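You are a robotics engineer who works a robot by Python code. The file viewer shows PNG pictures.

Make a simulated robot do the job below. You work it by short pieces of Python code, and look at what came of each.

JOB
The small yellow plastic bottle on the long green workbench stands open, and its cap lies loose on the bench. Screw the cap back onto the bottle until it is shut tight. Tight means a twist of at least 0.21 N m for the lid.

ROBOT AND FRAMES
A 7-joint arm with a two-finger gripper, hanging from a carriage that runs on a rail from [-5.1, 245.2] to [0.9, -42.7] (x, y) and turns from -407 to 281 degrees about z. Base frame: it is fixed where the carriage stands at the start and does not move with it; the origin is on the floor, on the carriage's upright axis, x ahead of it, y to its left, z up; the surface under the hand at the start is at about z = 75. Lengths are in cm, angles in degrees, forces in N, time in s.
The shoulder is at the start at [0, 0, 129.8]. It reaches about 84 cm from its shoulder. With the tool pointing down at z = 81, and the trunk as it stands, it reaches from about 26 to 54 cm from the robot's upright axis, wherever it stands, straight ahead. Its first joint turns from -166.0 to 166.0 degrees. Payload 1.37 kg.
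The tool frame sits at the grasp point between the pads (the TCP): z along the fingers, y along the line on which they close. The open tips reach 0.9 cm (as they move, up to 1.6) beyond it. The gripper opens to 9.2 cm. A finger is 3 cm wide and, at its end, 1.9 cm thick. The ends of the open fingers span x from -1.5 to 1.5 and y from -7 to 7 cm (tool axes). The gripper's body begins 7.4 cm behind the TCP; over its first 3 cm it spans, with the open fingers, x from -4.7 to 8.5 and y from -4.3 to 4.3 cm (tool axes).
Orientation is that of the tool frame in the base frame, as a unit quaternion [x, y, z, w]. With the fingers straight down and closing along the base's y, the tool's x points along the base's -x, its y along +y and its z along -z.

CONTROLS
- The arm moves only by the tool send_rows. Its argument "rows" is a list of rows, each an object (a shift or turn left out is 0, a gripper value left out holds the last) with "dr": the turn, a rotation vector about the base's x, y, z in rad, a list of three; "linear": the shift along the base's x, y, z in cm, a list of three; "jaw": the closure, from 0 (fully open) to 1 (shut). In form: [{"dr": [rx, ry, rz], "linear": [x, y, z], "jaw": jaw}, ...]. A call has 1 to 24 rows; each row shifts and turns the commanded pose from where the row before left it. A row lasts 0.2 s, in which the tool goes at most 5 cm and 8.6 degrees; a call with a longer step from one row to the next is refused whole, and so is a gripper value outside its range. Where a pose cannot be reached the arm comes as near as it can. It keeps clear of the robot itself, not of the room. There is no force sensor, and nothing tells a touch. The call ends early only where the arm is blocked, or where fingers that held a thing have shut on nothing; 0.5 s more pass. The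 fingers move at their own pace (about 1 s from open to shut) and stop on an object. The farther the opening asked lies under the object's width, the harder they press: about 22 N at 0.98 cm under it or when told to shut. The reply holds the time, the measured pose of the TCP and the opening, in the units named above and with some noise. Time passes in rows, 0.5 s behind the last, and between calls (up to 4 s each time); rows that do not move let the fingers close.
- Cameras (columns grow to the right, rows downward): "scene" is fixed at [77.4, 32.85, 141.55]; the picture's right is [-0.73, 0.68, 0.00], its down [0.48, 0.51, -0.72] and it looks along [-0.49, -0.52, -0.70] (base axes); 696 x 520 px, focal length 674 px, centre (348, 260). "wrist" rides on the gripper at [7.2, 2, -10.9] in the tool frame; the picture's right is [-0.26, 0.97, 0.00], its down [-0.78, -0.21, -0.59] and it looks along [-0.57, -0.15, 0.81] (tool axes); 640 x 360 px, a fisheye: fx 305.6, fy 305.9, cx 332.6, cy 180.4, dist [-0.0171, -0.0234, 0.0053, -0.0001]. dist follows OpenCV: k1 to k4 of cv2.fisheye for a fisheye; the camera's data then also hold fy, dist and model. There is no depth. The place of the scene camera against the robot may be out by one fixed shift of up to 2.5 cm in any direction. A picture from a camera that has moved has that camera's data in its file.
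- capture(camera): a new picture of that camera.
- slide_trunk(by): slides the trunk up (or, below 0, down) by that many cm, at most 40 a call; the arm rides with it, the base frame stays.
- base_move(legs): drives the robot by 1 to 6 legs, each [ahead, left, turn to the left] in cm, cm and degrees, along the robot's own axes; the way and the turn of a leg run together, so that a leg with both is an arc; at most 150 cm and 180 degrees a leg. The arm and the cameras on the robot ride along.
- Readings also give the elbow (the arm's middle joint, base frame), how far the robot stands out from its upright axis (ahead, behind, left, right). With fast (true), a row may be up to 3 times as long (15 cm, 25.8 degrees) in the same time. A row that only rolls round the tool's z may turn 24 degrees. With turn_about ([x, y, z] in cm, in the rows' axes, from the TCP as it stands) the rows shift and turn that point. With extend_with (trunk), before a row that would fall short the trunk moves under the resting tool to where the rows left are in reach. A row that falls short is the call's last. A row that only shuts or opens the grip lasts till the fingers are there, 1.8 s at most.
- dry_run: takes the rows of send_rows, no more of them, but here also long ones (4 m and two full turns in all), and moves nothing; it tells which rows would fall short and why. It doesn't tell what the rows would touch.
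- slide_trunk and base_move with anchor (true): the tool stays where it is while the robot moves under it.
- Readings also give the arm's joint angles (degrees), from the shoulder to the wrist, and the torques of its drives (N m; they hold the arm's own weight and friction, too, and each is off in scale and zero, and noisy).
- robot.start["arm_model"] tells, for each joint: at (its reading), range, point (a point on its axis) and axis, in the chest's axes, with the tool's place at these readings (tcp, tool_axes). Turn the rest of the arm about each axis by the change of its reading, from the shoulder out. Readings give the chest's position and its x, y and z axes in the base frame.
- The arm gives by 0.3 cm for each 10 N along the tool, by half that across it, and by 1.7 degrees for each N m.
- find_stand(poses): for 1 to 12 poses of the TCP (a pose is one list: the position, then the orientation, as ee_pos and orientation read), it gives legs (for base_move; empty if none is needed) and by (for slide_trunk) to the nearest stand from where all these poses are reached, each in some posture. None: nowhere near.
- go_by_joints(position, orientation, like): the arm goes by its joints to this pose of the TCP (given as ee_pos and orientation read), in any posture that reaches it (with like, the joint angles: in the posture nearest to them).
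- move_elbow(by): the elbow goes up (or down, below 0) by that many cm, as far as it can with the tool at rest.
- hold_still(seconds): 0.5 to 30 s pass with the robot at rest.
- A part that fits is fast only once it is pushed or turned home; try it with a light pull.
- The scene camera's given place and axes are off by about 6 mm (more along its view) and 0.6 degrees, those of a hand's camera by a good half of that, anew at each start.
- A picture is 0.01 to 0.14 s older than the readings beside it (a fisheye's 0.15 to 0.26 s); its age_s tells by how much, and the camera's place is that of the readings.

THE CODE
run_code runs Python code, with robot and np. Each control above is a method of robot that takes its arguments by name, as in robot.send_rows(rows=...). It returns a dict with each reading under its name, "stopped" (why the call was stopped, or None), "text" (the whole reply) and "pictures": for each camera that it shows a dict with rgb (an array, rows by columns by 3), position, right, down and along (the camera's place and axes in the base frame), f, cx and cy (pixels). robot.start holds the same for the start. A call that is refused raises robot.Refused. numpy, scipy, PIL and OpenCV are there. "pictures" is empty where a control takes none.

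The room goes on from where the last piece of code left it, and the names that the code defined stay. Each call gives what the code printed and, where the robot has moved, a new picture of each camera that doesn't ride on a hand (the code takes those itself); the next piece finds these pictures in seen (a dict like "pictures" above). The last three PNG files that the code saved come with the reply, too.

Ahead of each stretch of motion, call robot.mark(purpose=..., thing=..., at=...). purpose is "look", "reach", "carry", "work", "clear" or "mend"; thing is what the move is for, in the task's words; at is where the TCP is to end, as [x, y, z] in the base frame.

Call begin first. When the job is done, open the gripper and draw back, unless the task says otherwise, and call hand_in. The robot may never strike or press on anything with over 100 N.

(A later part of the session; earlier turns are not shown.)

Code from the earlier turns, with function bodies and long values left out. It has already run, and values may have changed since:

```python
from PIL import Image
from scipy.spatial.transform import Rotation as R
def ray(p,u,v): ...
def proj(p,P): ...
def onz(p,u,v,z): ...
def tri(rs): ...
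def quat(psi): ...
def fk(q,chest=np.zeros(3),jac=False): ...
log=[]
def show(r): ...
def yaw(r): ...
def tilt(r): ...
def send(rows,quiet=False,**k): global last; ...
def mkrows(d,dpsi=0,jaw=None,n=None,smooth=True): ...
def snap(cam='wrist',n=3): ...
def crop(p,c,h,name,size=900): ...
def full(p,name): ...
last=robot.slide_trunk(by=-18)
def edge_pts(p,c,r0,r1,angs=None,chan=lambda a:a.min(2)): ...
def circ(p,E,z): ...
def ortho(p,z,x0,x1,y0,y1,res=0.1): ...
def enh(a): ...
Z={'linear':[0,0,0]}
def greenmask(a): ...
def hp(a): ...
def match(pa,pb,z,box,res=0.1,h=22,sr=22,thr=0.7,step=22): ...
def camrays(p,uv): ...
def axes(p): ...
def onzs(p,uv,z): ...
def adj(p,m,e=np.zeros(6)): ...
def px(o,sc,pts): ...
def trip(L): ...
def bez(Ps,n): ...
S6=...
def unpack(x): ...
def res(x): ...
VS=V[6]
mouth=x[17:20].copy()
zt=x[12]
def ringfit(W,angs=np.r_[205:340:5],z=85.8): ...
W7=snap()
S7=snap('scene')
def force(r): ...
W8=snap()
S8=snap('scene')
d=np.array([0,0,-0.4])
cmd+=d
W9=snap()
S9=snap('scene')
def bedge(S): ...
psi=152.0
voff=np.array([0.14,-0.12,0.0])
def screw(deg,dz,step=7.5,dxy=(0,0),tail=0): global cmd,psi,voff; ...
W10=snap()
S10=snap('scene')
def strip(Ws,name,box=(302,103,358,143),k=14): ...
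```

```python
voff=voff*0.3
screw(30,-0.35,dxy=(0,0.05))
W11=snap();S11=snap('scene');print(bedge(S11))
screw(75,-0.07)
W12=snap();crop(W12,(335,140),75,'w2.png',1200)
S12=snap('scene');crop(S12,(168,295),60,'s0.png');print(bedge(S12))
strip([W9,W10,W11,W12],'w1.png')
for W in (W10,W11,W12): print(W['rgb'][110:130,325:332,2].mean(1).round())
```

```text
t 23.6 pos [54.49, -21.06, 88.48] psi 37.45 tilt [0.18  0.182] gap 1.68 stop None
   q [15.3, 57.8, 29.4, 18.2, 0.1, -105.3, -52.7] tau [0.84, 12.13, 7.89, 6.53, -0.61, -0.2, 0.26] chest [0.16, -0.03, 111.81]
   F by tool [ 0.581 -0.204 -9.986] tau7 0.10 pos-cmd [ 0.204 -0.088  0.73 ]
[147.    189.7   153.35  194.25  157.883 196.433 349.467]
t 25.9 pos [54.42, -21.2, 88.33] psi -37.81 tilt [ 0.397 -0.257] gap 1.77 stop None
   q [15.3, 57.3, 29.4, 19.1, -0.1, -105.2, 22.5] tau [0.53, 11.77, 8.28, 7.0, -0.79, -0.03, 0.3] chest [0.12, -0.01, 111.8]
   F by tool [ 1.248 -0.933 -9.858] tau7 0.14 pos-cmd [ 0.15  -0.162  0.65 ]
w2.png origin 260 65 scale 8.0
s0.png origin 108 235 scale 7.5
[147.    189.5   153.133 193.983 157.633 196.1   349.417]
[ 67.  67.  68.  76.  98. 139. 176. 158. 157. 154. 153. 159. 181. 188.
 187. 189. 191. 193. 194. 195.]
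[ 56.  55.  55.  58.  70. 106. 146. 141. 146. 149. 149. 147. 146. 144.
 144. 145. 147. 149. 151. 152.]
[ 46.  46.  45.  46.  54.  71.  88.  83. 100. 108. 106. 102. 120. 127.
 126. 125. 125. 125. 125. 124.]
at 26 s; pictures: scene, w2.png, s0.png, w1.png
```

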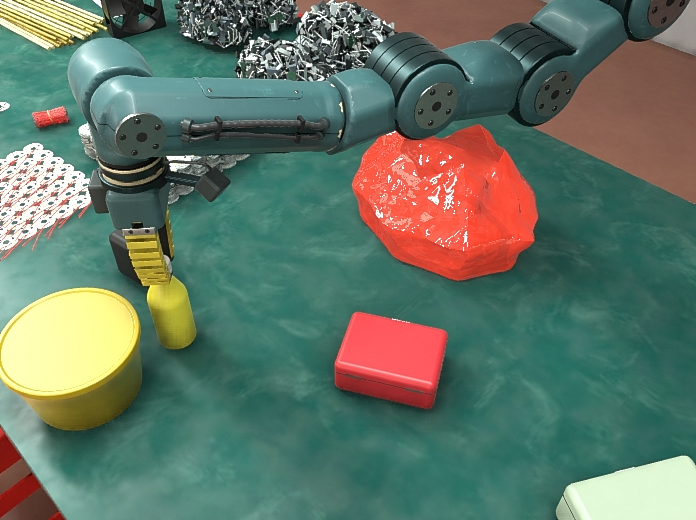

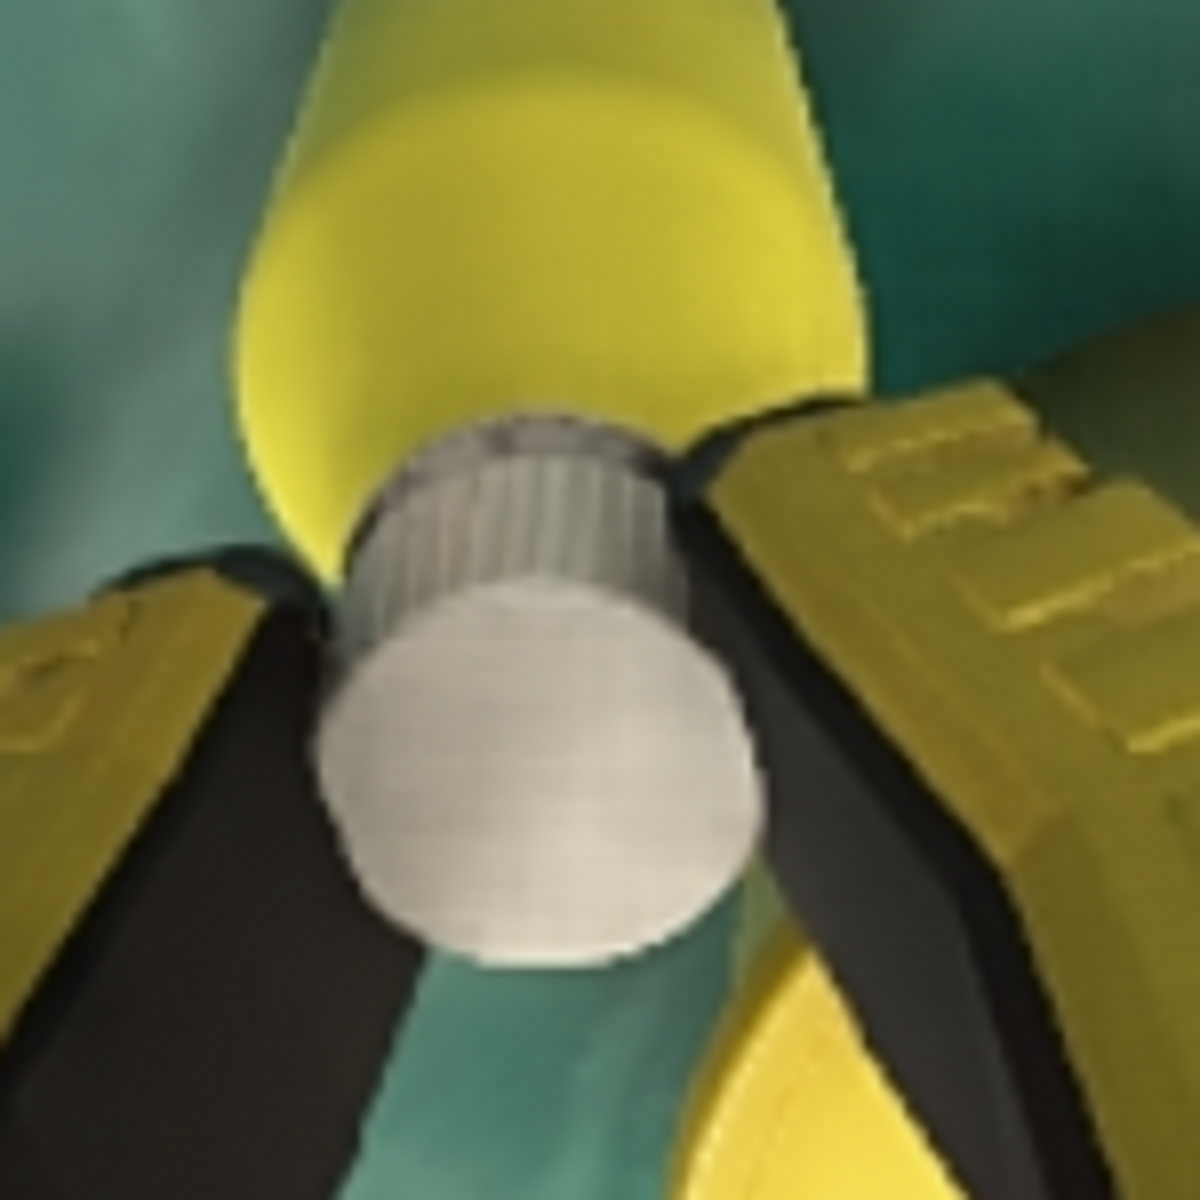

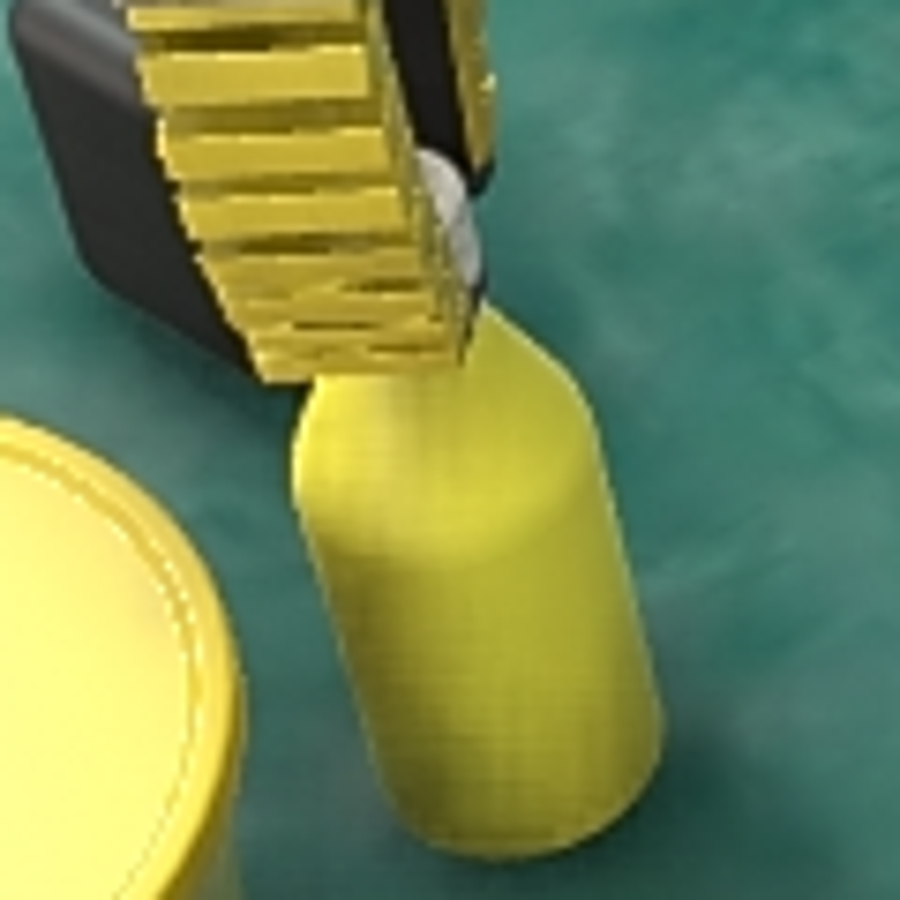

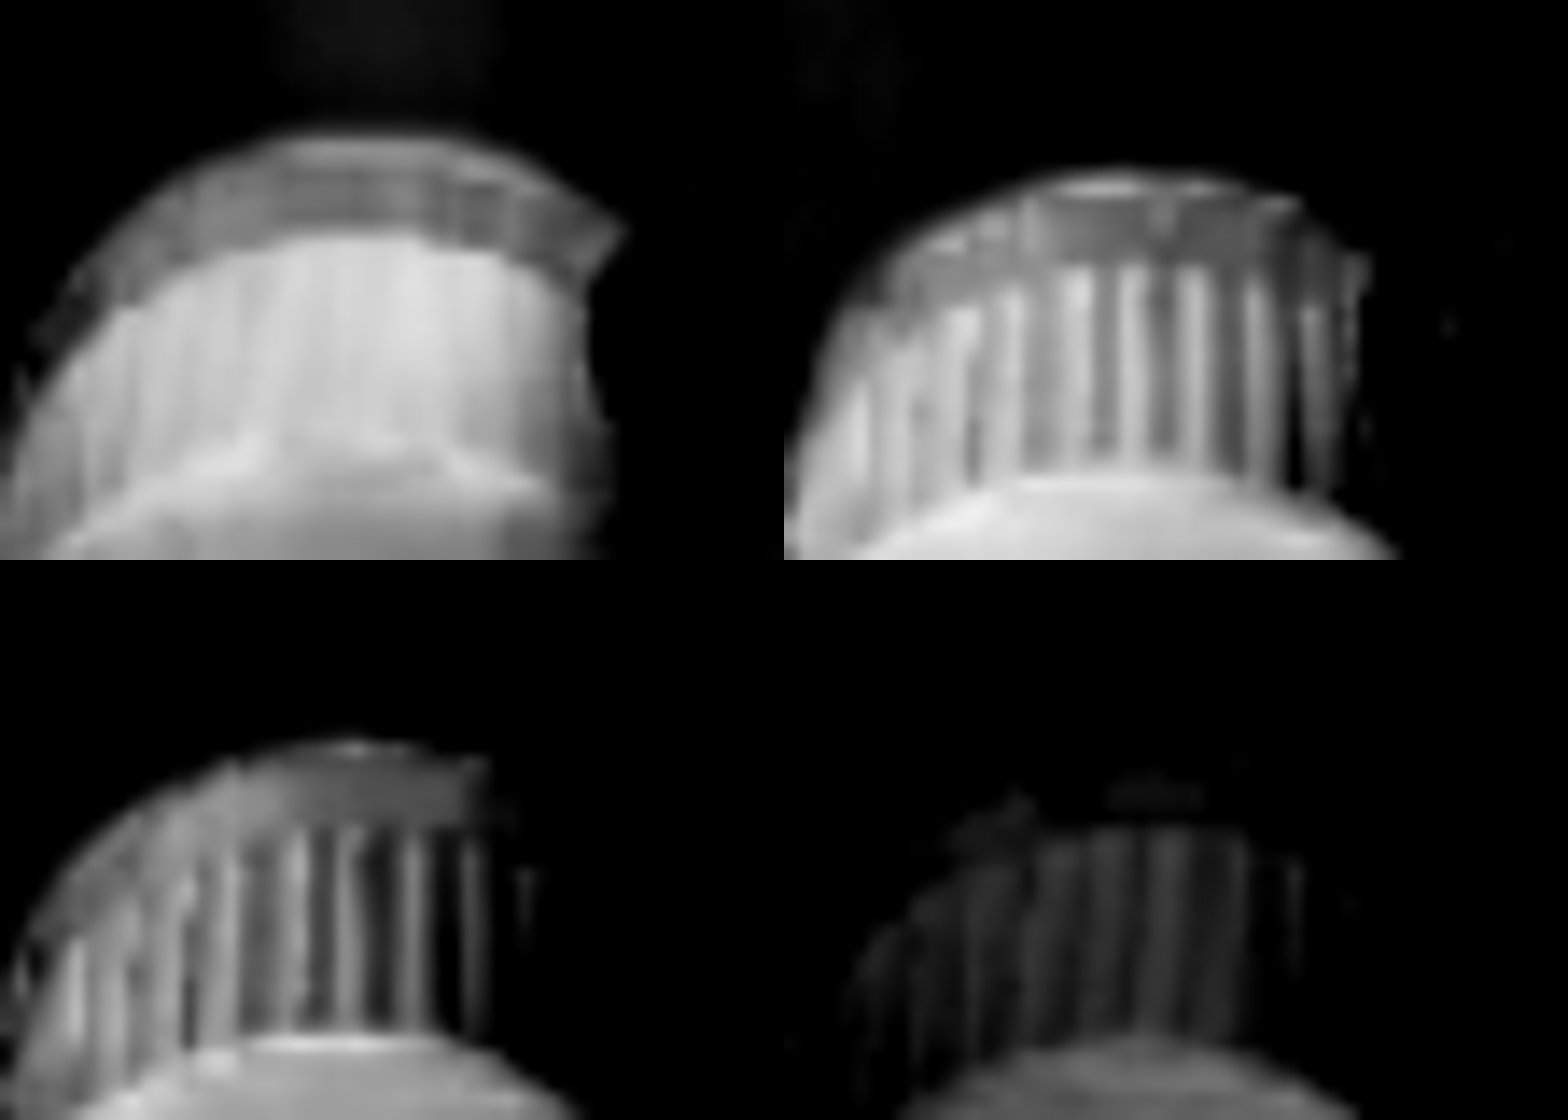

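```python
def strip(Ws,name,box=(302,103,358,143),k=14):
    ims=[]
    for W in Ws:
        b=W['rgb'][box[1]:box[3],box[0]:box[2],2].astype(float);lo,hi=np.percentile(b,[10,99])
        ims.append(np.array(Image.fromarray(np.clip((b-lo)/(hi-lo)*255,0,255).astype(np.uint8)).resize((b.shape[1]*k,b.shape[0]*k),Image.BICUBIC)))
    if len(ims)%2: ims.append(ims[0]*0)
    Image.fromarray(np.vstack([np.hstack(ims[i:i+2]) for i in range(0,len(ims),2)])).save(name)
screw(22,-0.5,dxy=(-0.15,0.08))
W13=snap();S13=snap('scene');print(bedge(S13))
screw(53,-0.05)
W14=snap();crop(W14,(335,140),75,'w2.png',1200)
S14=snap('scene');crop(S14,(168,295),60,'s0.png');print(bedge(S14))
strip([W11,W12,W13,W14],'w1.png')
for W in (W12,W13,W14): print(W['rgb'][110:130,325:332,2].mean(1).round())
```

```text
t 26.9 pos [54.41, -21.25, 88.17] psi -59.59 tilt [ 0.966 -0.157] gap 1.87 stop None
   q [15.4, 56.1, 30.4, 19.8, 0.1, -105.4, 44.3] tau [0.18, 9.69, 5.46, 4.04, -0.55, -0.3, 0.25] chest [0.17, -0.05, 111.81]
   F by tool [  0.166  -0.505 -14.881] tau7 0.09 pos-cmd [ 0.308 -0.282  0.99 ]
[147.    189.433 153.083 193.9   157.617 196.033 349.4  ]
t 29.0 pos [54.35, -21.15, 88.15] psi -112.75 tilt [ 0.54  -0.191] gap 1.97 stop None
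   q [15.2, 56.2, 30.8, 18.7, 0.0, -105.1, 97.5] tau [0.47, 9.36, 5.09, 3.95, -0.21, -0.42, 0.19] chest [0.19, -0.06, 111.81]
   F by tool [ -0.139   0.515 -15.522] tau7 0.03 pos-cmd [ 0.297 -0.19   1.02 ]
w2.png origin 260 65 scale 8.0
s0.png origin 108 235 scale 7.5
[147.    189.5   153.15  193.917 157.633 196.083 349.383]
[ 46.  46.  45.  46.  54.  71.  88.  83. 100. 108. 106. 102. 120. 127.
 126. 125. 125. 125. 125. 124.]
[ 51.  51.  50.  50.  53.  63.  90. 145. 115.  98. 102. 100. 130. 144.
 147. 144. 143. 143. 142. 141.]
[ 60.  59.  59.  58.  57.  58.  64.  89. 154. 165. 135. 139. 145. 159.
 171. 163. 162. 162. 163. 162.]
at 29 s; pictures: scene, w2.png, s0.png, w1.png
```

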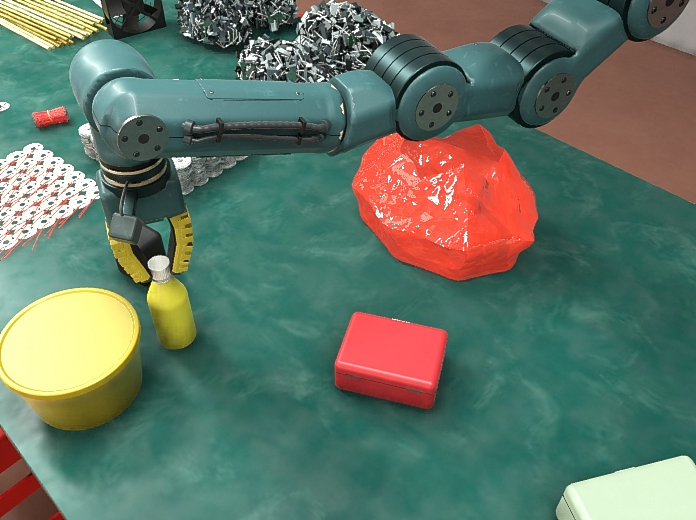

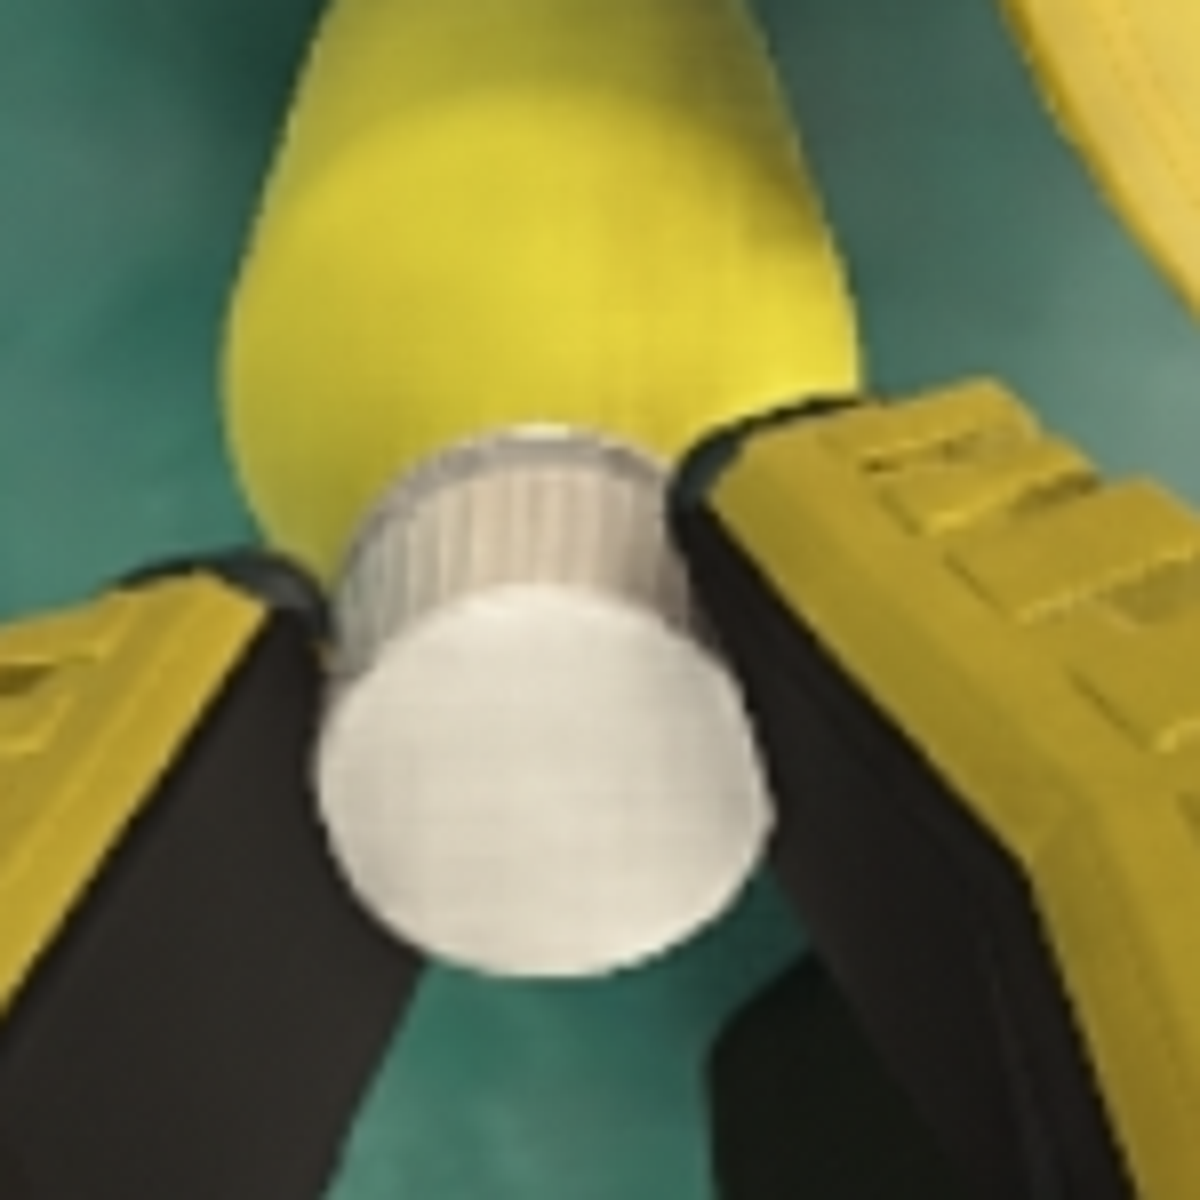

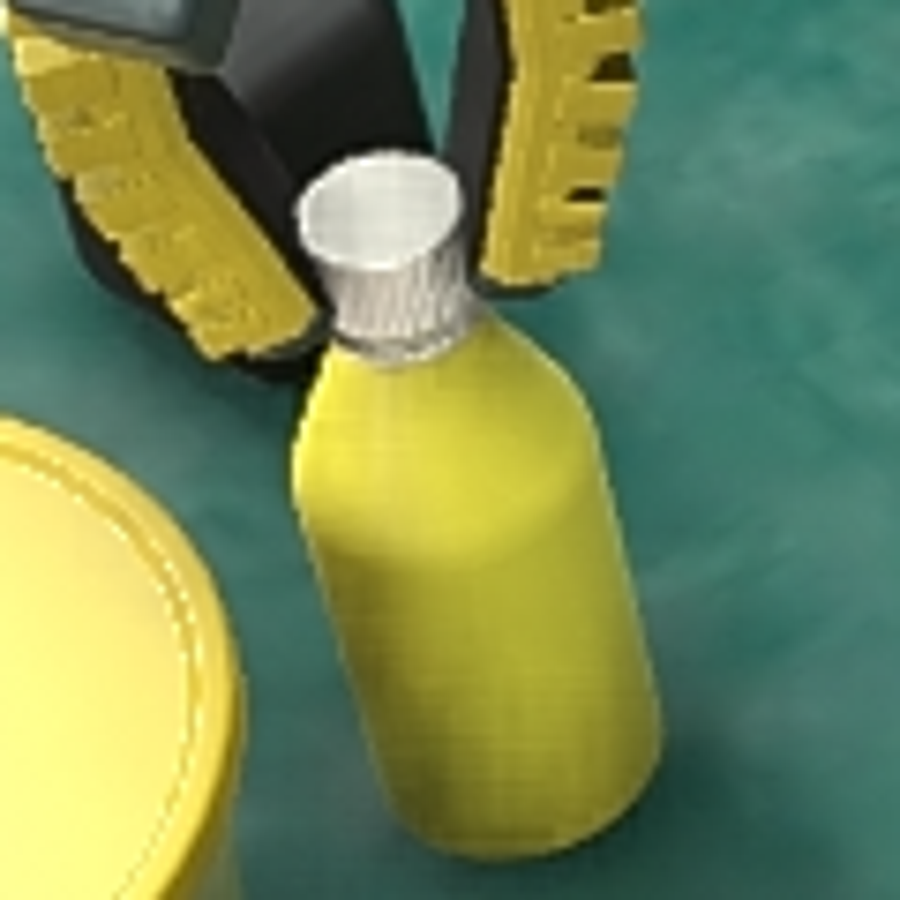

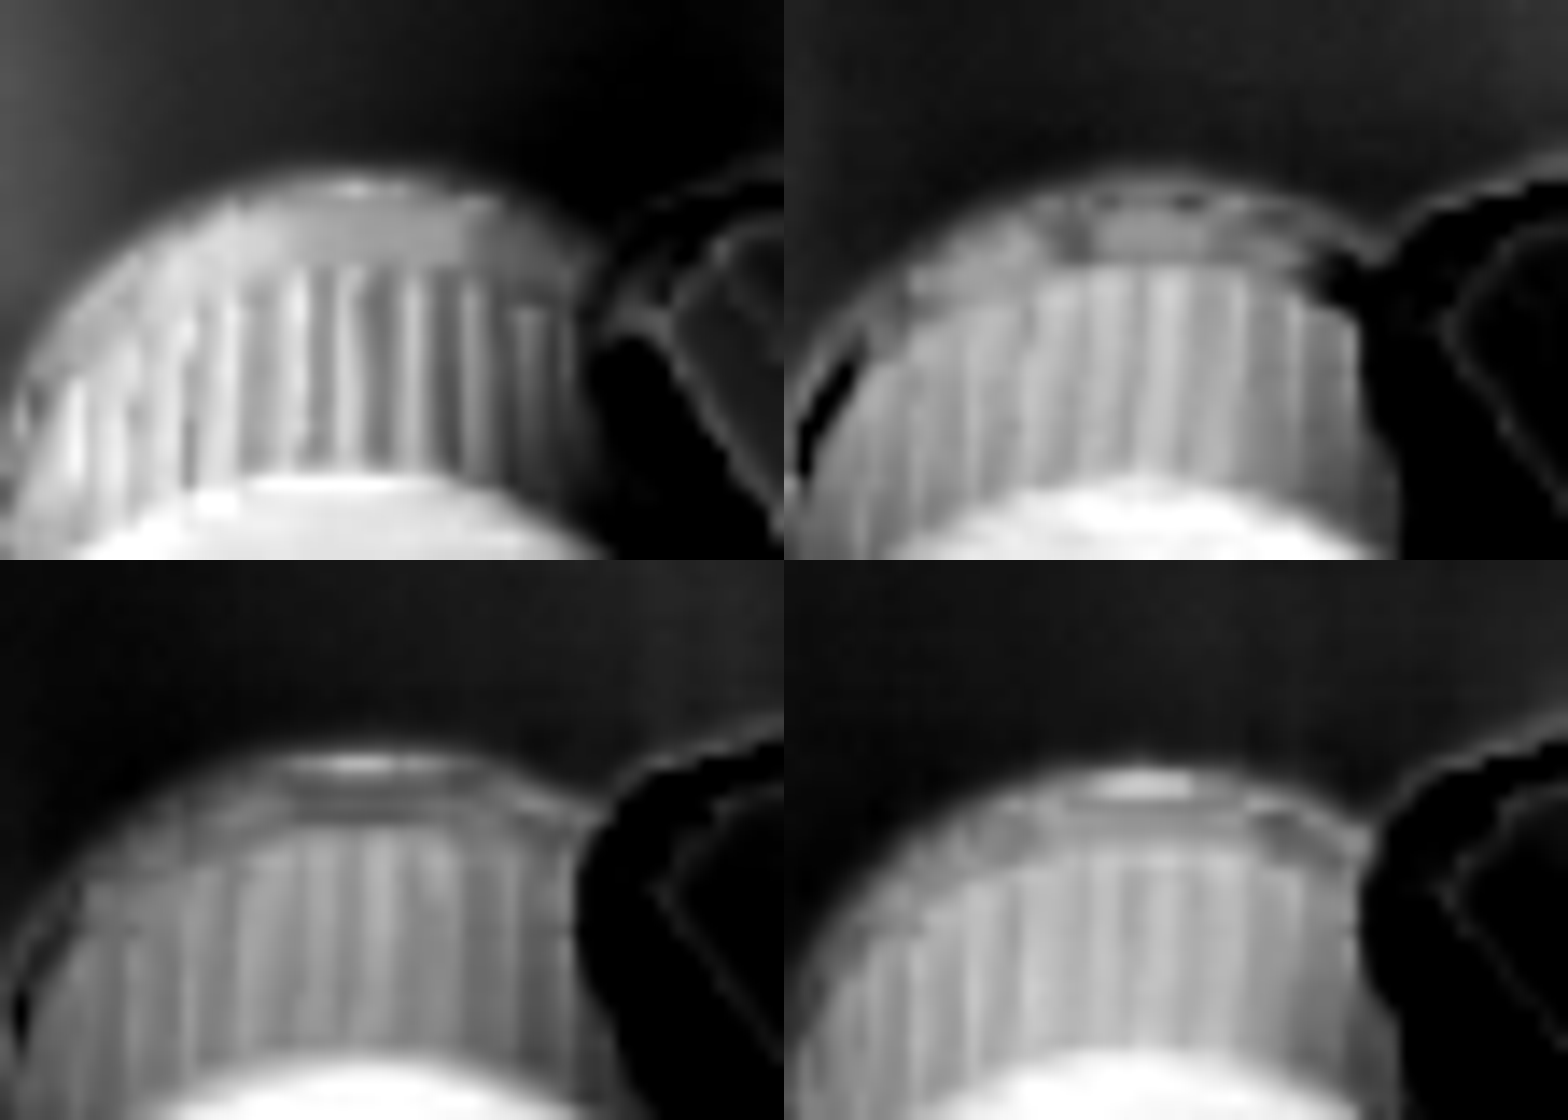

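```python
screw(36,-0.25,dxy=(-0.04,0.03))
W15=snap();S15=snap('scene');print(bedge(S15))
if last['joint torques'][6]-0.16<0.3:
    screw(35,-0.05)
W16=snap();crop(W16,(335,140),75,'w2.png',1200)
S16=snap('scene');crop(S16,(168,295),60,'s0.png');print(bedge(S16))
strip([W13,W14,W15,W16],'w1.png')
for W in (W14,W15,W16): print(W['rgb'][110:130,325:332,2].mean(1).round())
```

```text
t 30.3 pos [54.38, -21.16, 88.17] psi -148.31 tilt [ 0.708 -0.395] gap 2.04 stop None
   q [15.2, 55.7, 30.9, 19.2, -0.3, -105.1, 133.1] tau [0.39, 8.07, 4.39, 2.68, 0.07, -0.26, 0.39] chest [0.21, -0.07, 111.81]
   F by tool [  0.663   0.642 -18.187] tau7 0.23 pos-cmd [ 0.387 -0.257  1.29 ]
[147.    189.183 152.867 193.7   157.5   195.767 349.2  ]
t 31.6 pos [54.4, -21.05, 88.03] psi 176.57 tilt [ 1.023 -0.26 ] gap 2.21 stop None
   q [15.2, 55.0, 31.4, 19.8, 0.0, -105.2, 168.2] tau [0.7, 7.92, 4.39, 3.1, 0.22, -0.55, 0.44] chest [0.19, -0.07, 111.81]
   F by tool [ -0.282   1.535 -17.757] tau7 0.28 pos-cmd [ 0.408 -0.181  1.2  ]
w2.png origin 260 65 scale 8.0
s0.png origin 108 235 scale 7.5
[147.    189.55  153.133 193.817 157.567 195.95  349.533]
[ 60.  59.  59.  58.  57.  58.  64.  89. 154. 165. 135. 139. 145. 159.
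 171. 163. 162. 162. 163. 162.]
[ 67.  66.  65.  64.  63.  63.  63.  69.  86. 136. 173. 114. 116. 131.
 155. 190. 185. 184. 184. 185.]
[ 73.  71.  69.  67.  66.  64.  63.  66.  76. 100. 129. 145. 163. 166.
 168. 184. 185. 186. 187. 186.]
at 32 s; pictures: scene, w2.png, s0.png, w1.png
```

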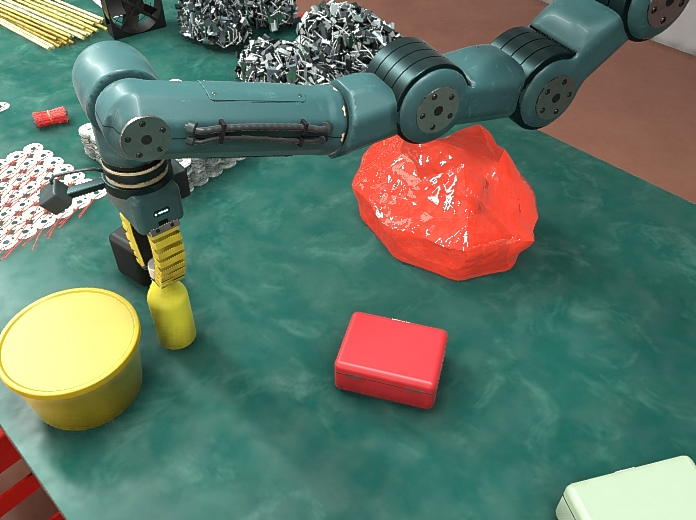

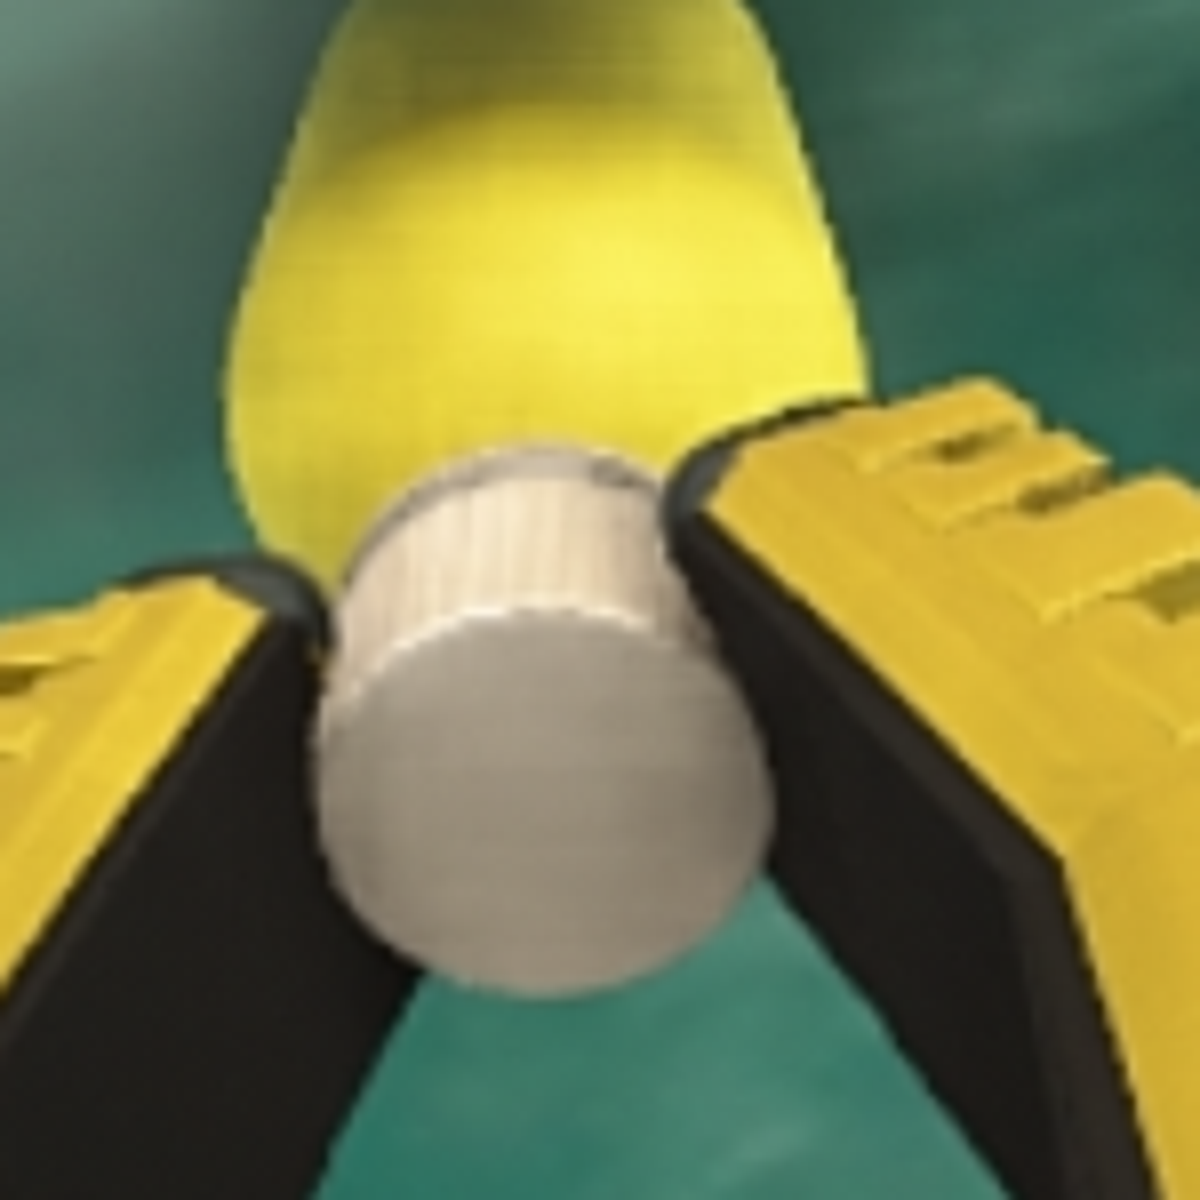

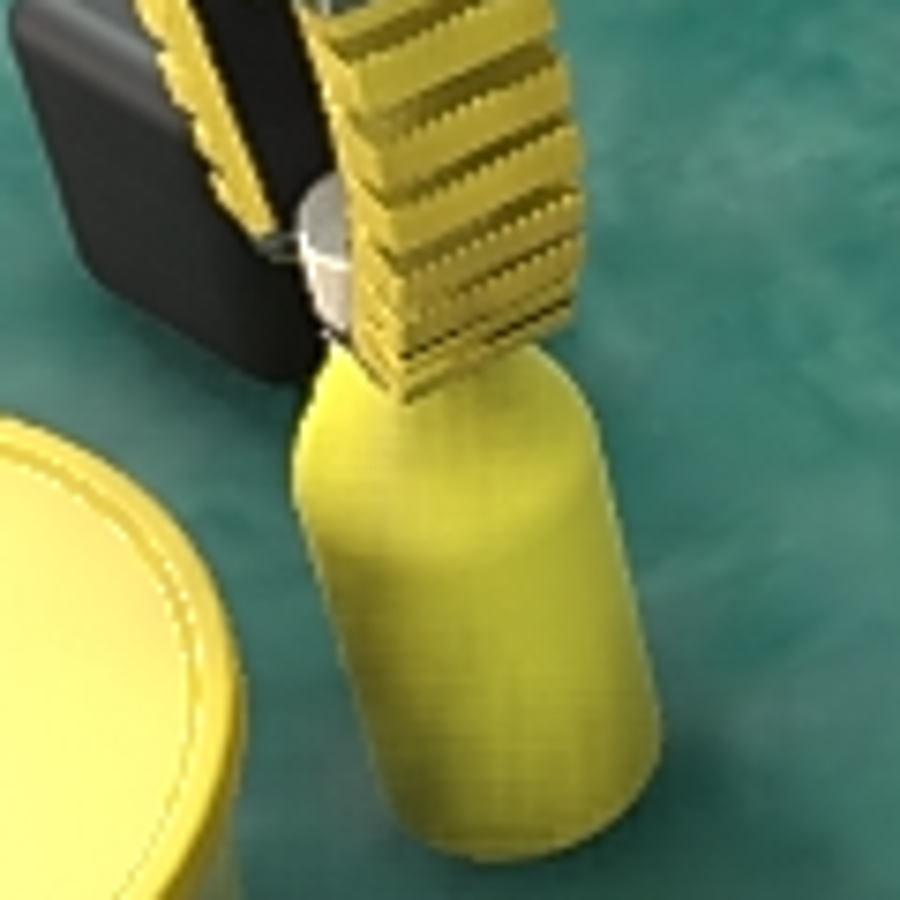

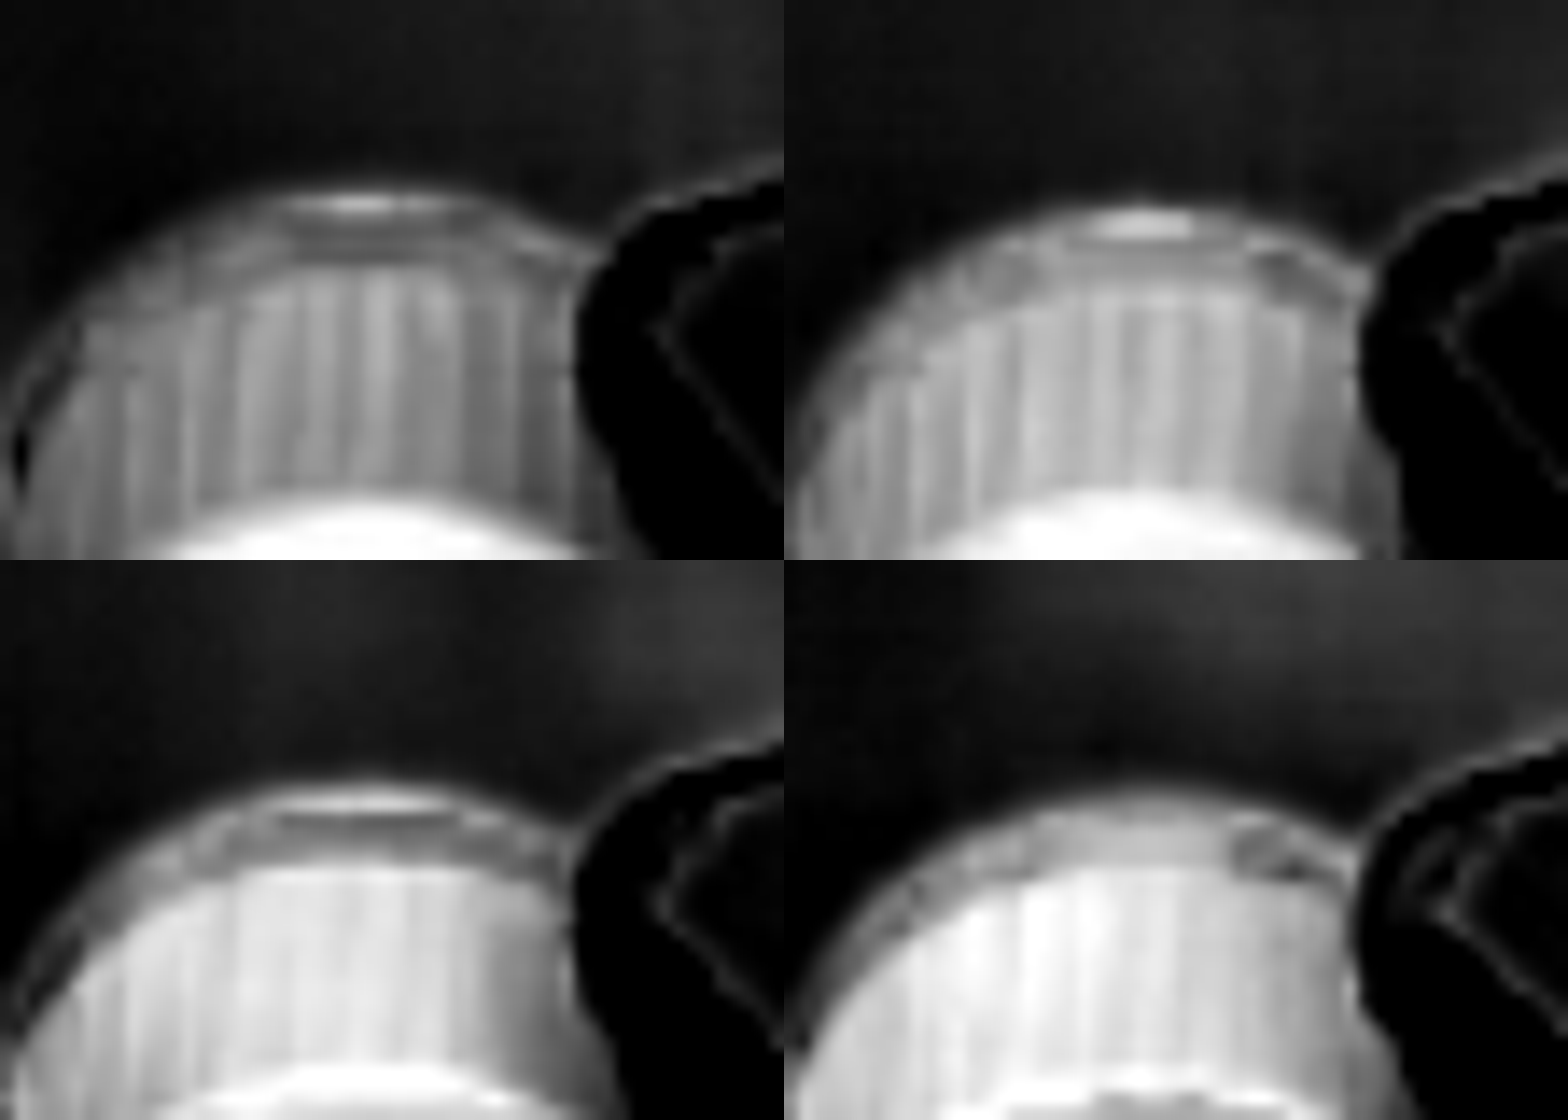

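```python
T=[]
for i in range(5):
    r=robot.hold_still(seconds=0.5);T.append(r['joint torques']);print(r['joint torques'],r['joint angles'][6],r['finger_gap'],r['ee_pos'],'%.2f'%yaw(r))
last=r
print(np.mean(T,0));print([ (l['joint angles'][6],l['joint torques'][6]) for l in log])
```

```text
[0.2, 8.17, 4.82, 3.66, 0.06, -0.23, 0.28] 168.7 2.21 [54.5, -20.96, 88.01] 176.10
[0.28, 8.54, 4.16, 3.5, 0.07, -0.28, 0.2] 168.8 2.21 [54.5, -20.96, 88.0] 176.10
[0.21, 8.59, 4.66, 3.06, 0.02, -0.3, 0.13] 168.8 2.21 [54.5, -20.96, 88.0] 176.10
[0.1, 8.61, 4.3, 3.06, 0.0, -0.22, 0.14] 168.8 2.21 [54.5, -20.96, 88.0] 176.10
[0.26, 8.56, 4.37, 3.17, -0.02, -0.35, 0.17] 168.8 2.21 [54.5, -20.96, 88.0] 176.10
[ 0.21   8.494  4.462  3.29   0.026 -0.276  0.184]
[(-55.8, 0.16), (-55.7, 0.16), (-55.3, 0.07), (-85.3, 0.15), (-167.2, 0.2), (-167.1, 0.12), (-167.2, 0.14), (-167.2, 0.21), (-82.3, 0.25), (-52.7, 0.26), (22.5, 0.3), (44.3, 0.25), (97.5, 0.19), (133.1, 0.39), (168.2, 0.44)]
at 34 s; pictures: scene
```

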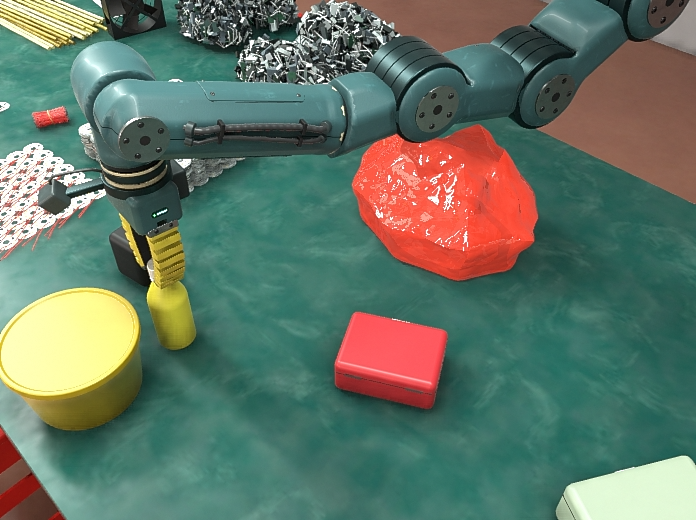

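```python
b0=onzs(VS,[(178.5,331)],zt)[0];b1=onzs(VS,[(178.5-1.45,331+1.9)],zt)[0]
axis=mouth[:2]+(b1-b0)[:2];print(axis,cmd)
tgt=np.array([54.47,-21.08,88.25])
robot.mark(purpose='work',thing='the cap',at=[54.47,-21.08,88.35])
rows=mkrows(tgt-cmd,0,n=3)+[{'jaw':0.55}]
rows+=[{'dr':[0,0,float(np.radians(a))]} for a in (8,16,22,22,19,7.3,7.3,7.3)]
send(rows);cmd=tgt.copy();psi+=108.9;force(last)
W17=snap();crop(W17,(335,140),75,'w2.png',1200)
S17=snap('scene');crop(S17,(168,295),60,'s0.png');print(bedge(S17))
```

```text
[ 54.491 -21.009] [ 53.992 -20.869  86.83 ]
t 37.1 pos [54.45, -21.1, 88.22] psi -75.05 tilt [0.07  0.091] gap 4.23 stop None
   q [15.3, 58.7, 27.6, 18.8, 0.2, -105.1, 59.8] tau [0.09, 17.45, 12.2, 10.78, -1.28, -0.18, 0.13] chest [0.06, 0.04, 111.91]
   F by tool [ 0.732 -0.14   0.343] tau7 -0.03 pos-cmd [-0.02 -0.02 -0.03]
w2.png origin 260 65 scale 8.0
s0.png origin 108 235 scale 7.5
[147.    189.317 152.733 193.75  157.45  195.867 349.567]
at 37 s; pictures: scene, w2.png, s0.png
```

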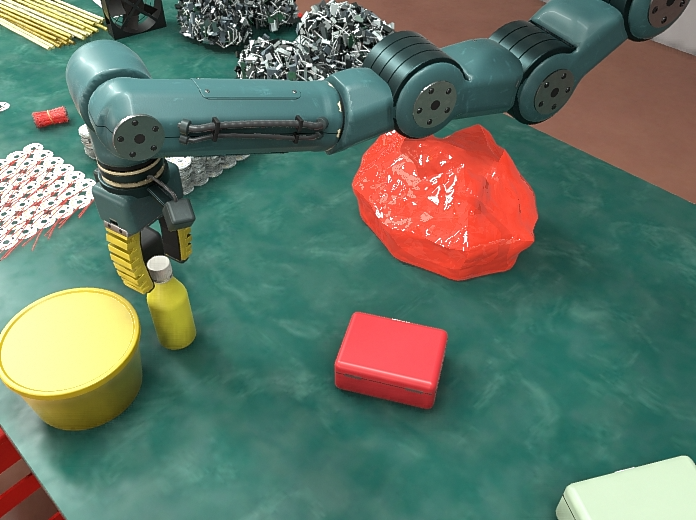

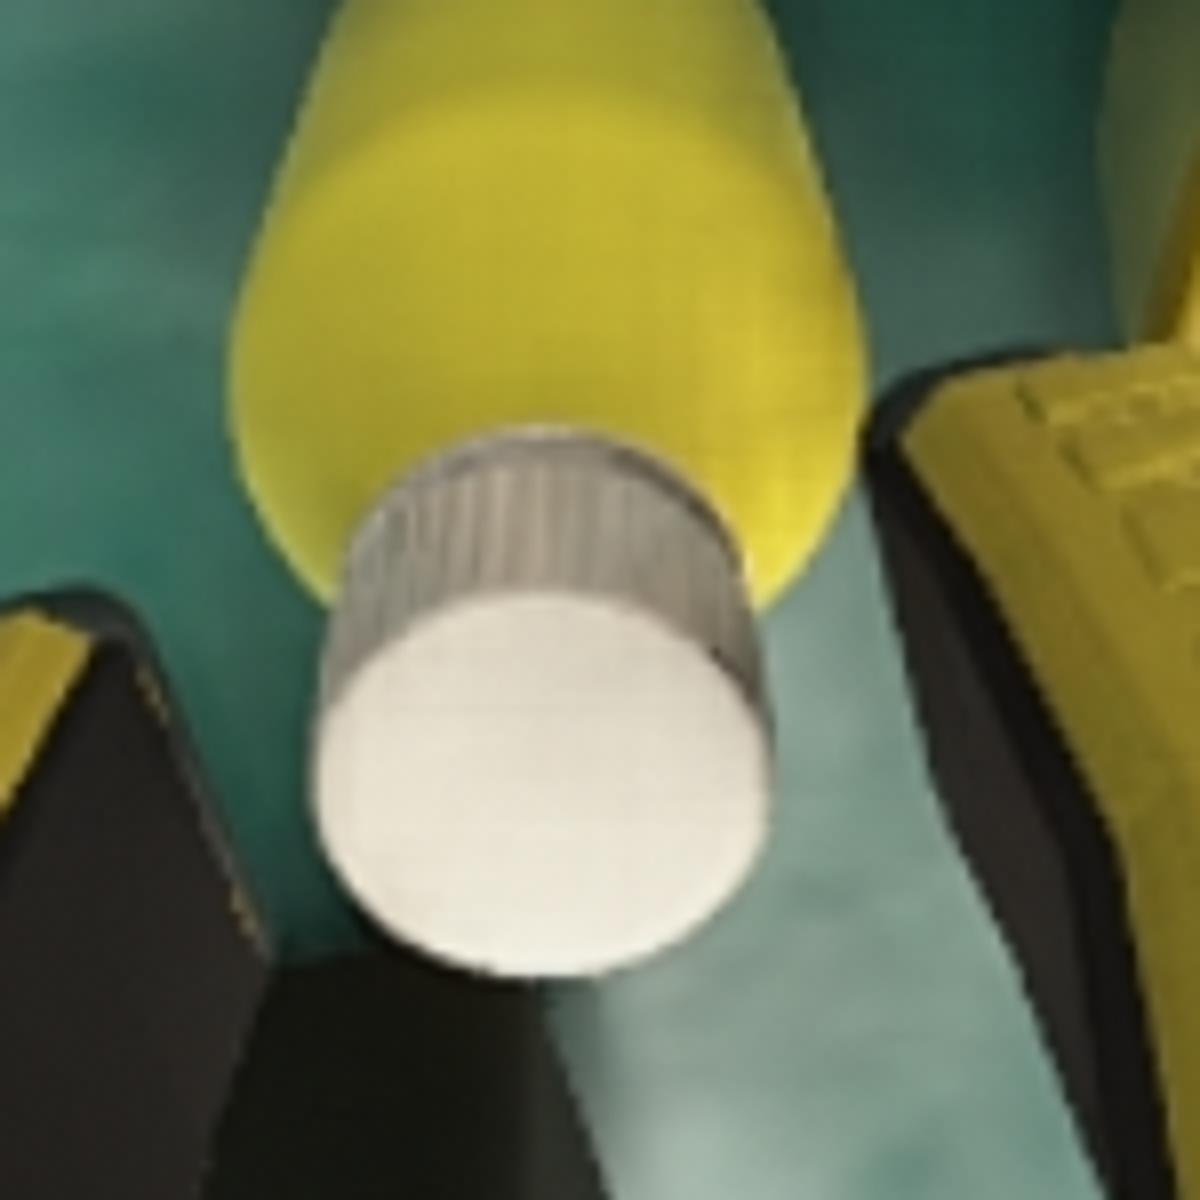

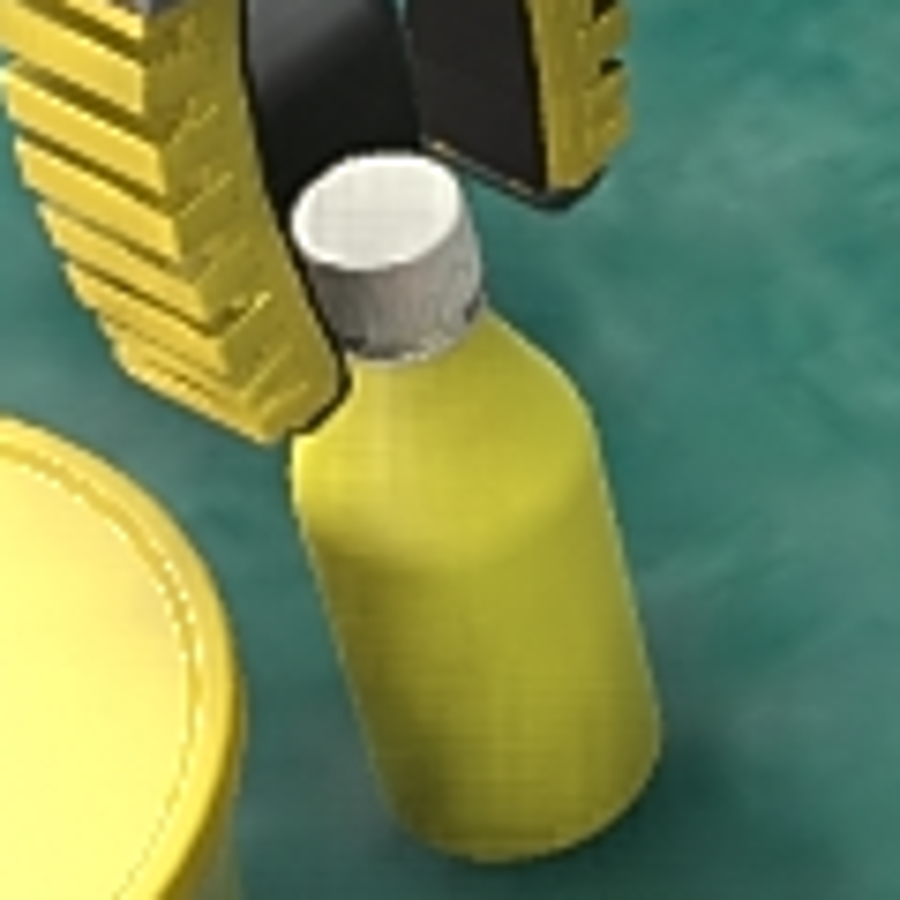

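```python
robot.mark(purpose='work',thing='the cap',at=[54.47,-21.08,88.0])
d=np.array([-0.55,0.25,-2.05])
send([{'linear':[0,0,0.15],'jaw':0.62},{'jaw':1.0}]+mkrows(d,0,n=5));cmd+=d+[0,0,0.15];force(last)
W18=snap();crop(W18,(335,160),90,'w2.png',1260)
S18=snap('scene');crop(S18,(168,295),60,'s0.png');print(bedge(S18))
```

```text
t 39.1 pos [54.47, -21.13, 87.8] psi -75.21 tilt [ 1.048 -0.518] gap 2.8 stop None
   q [15.2, 54.9, 30.6, 20.8, -0.1, -105.3, 60.0] tau [0.42, 5.55, 1.44, 0.76, 0.35, -0.27, 0.1] chest [0.11, -0.05, 111.94]
   F by tool [  0.782   0.485 -23.728] tau7 -0.06 pos-cmd [ 0.55 -0.3   1.45]
w2.png origin 245 70 scale 7.0
s0.png origin 108 235 scale 7.5
[147.    189.017 152.567 193.4   157.067 195.533 349.667]
at 39 s; pictures: scene, w2.png, s0.png
```

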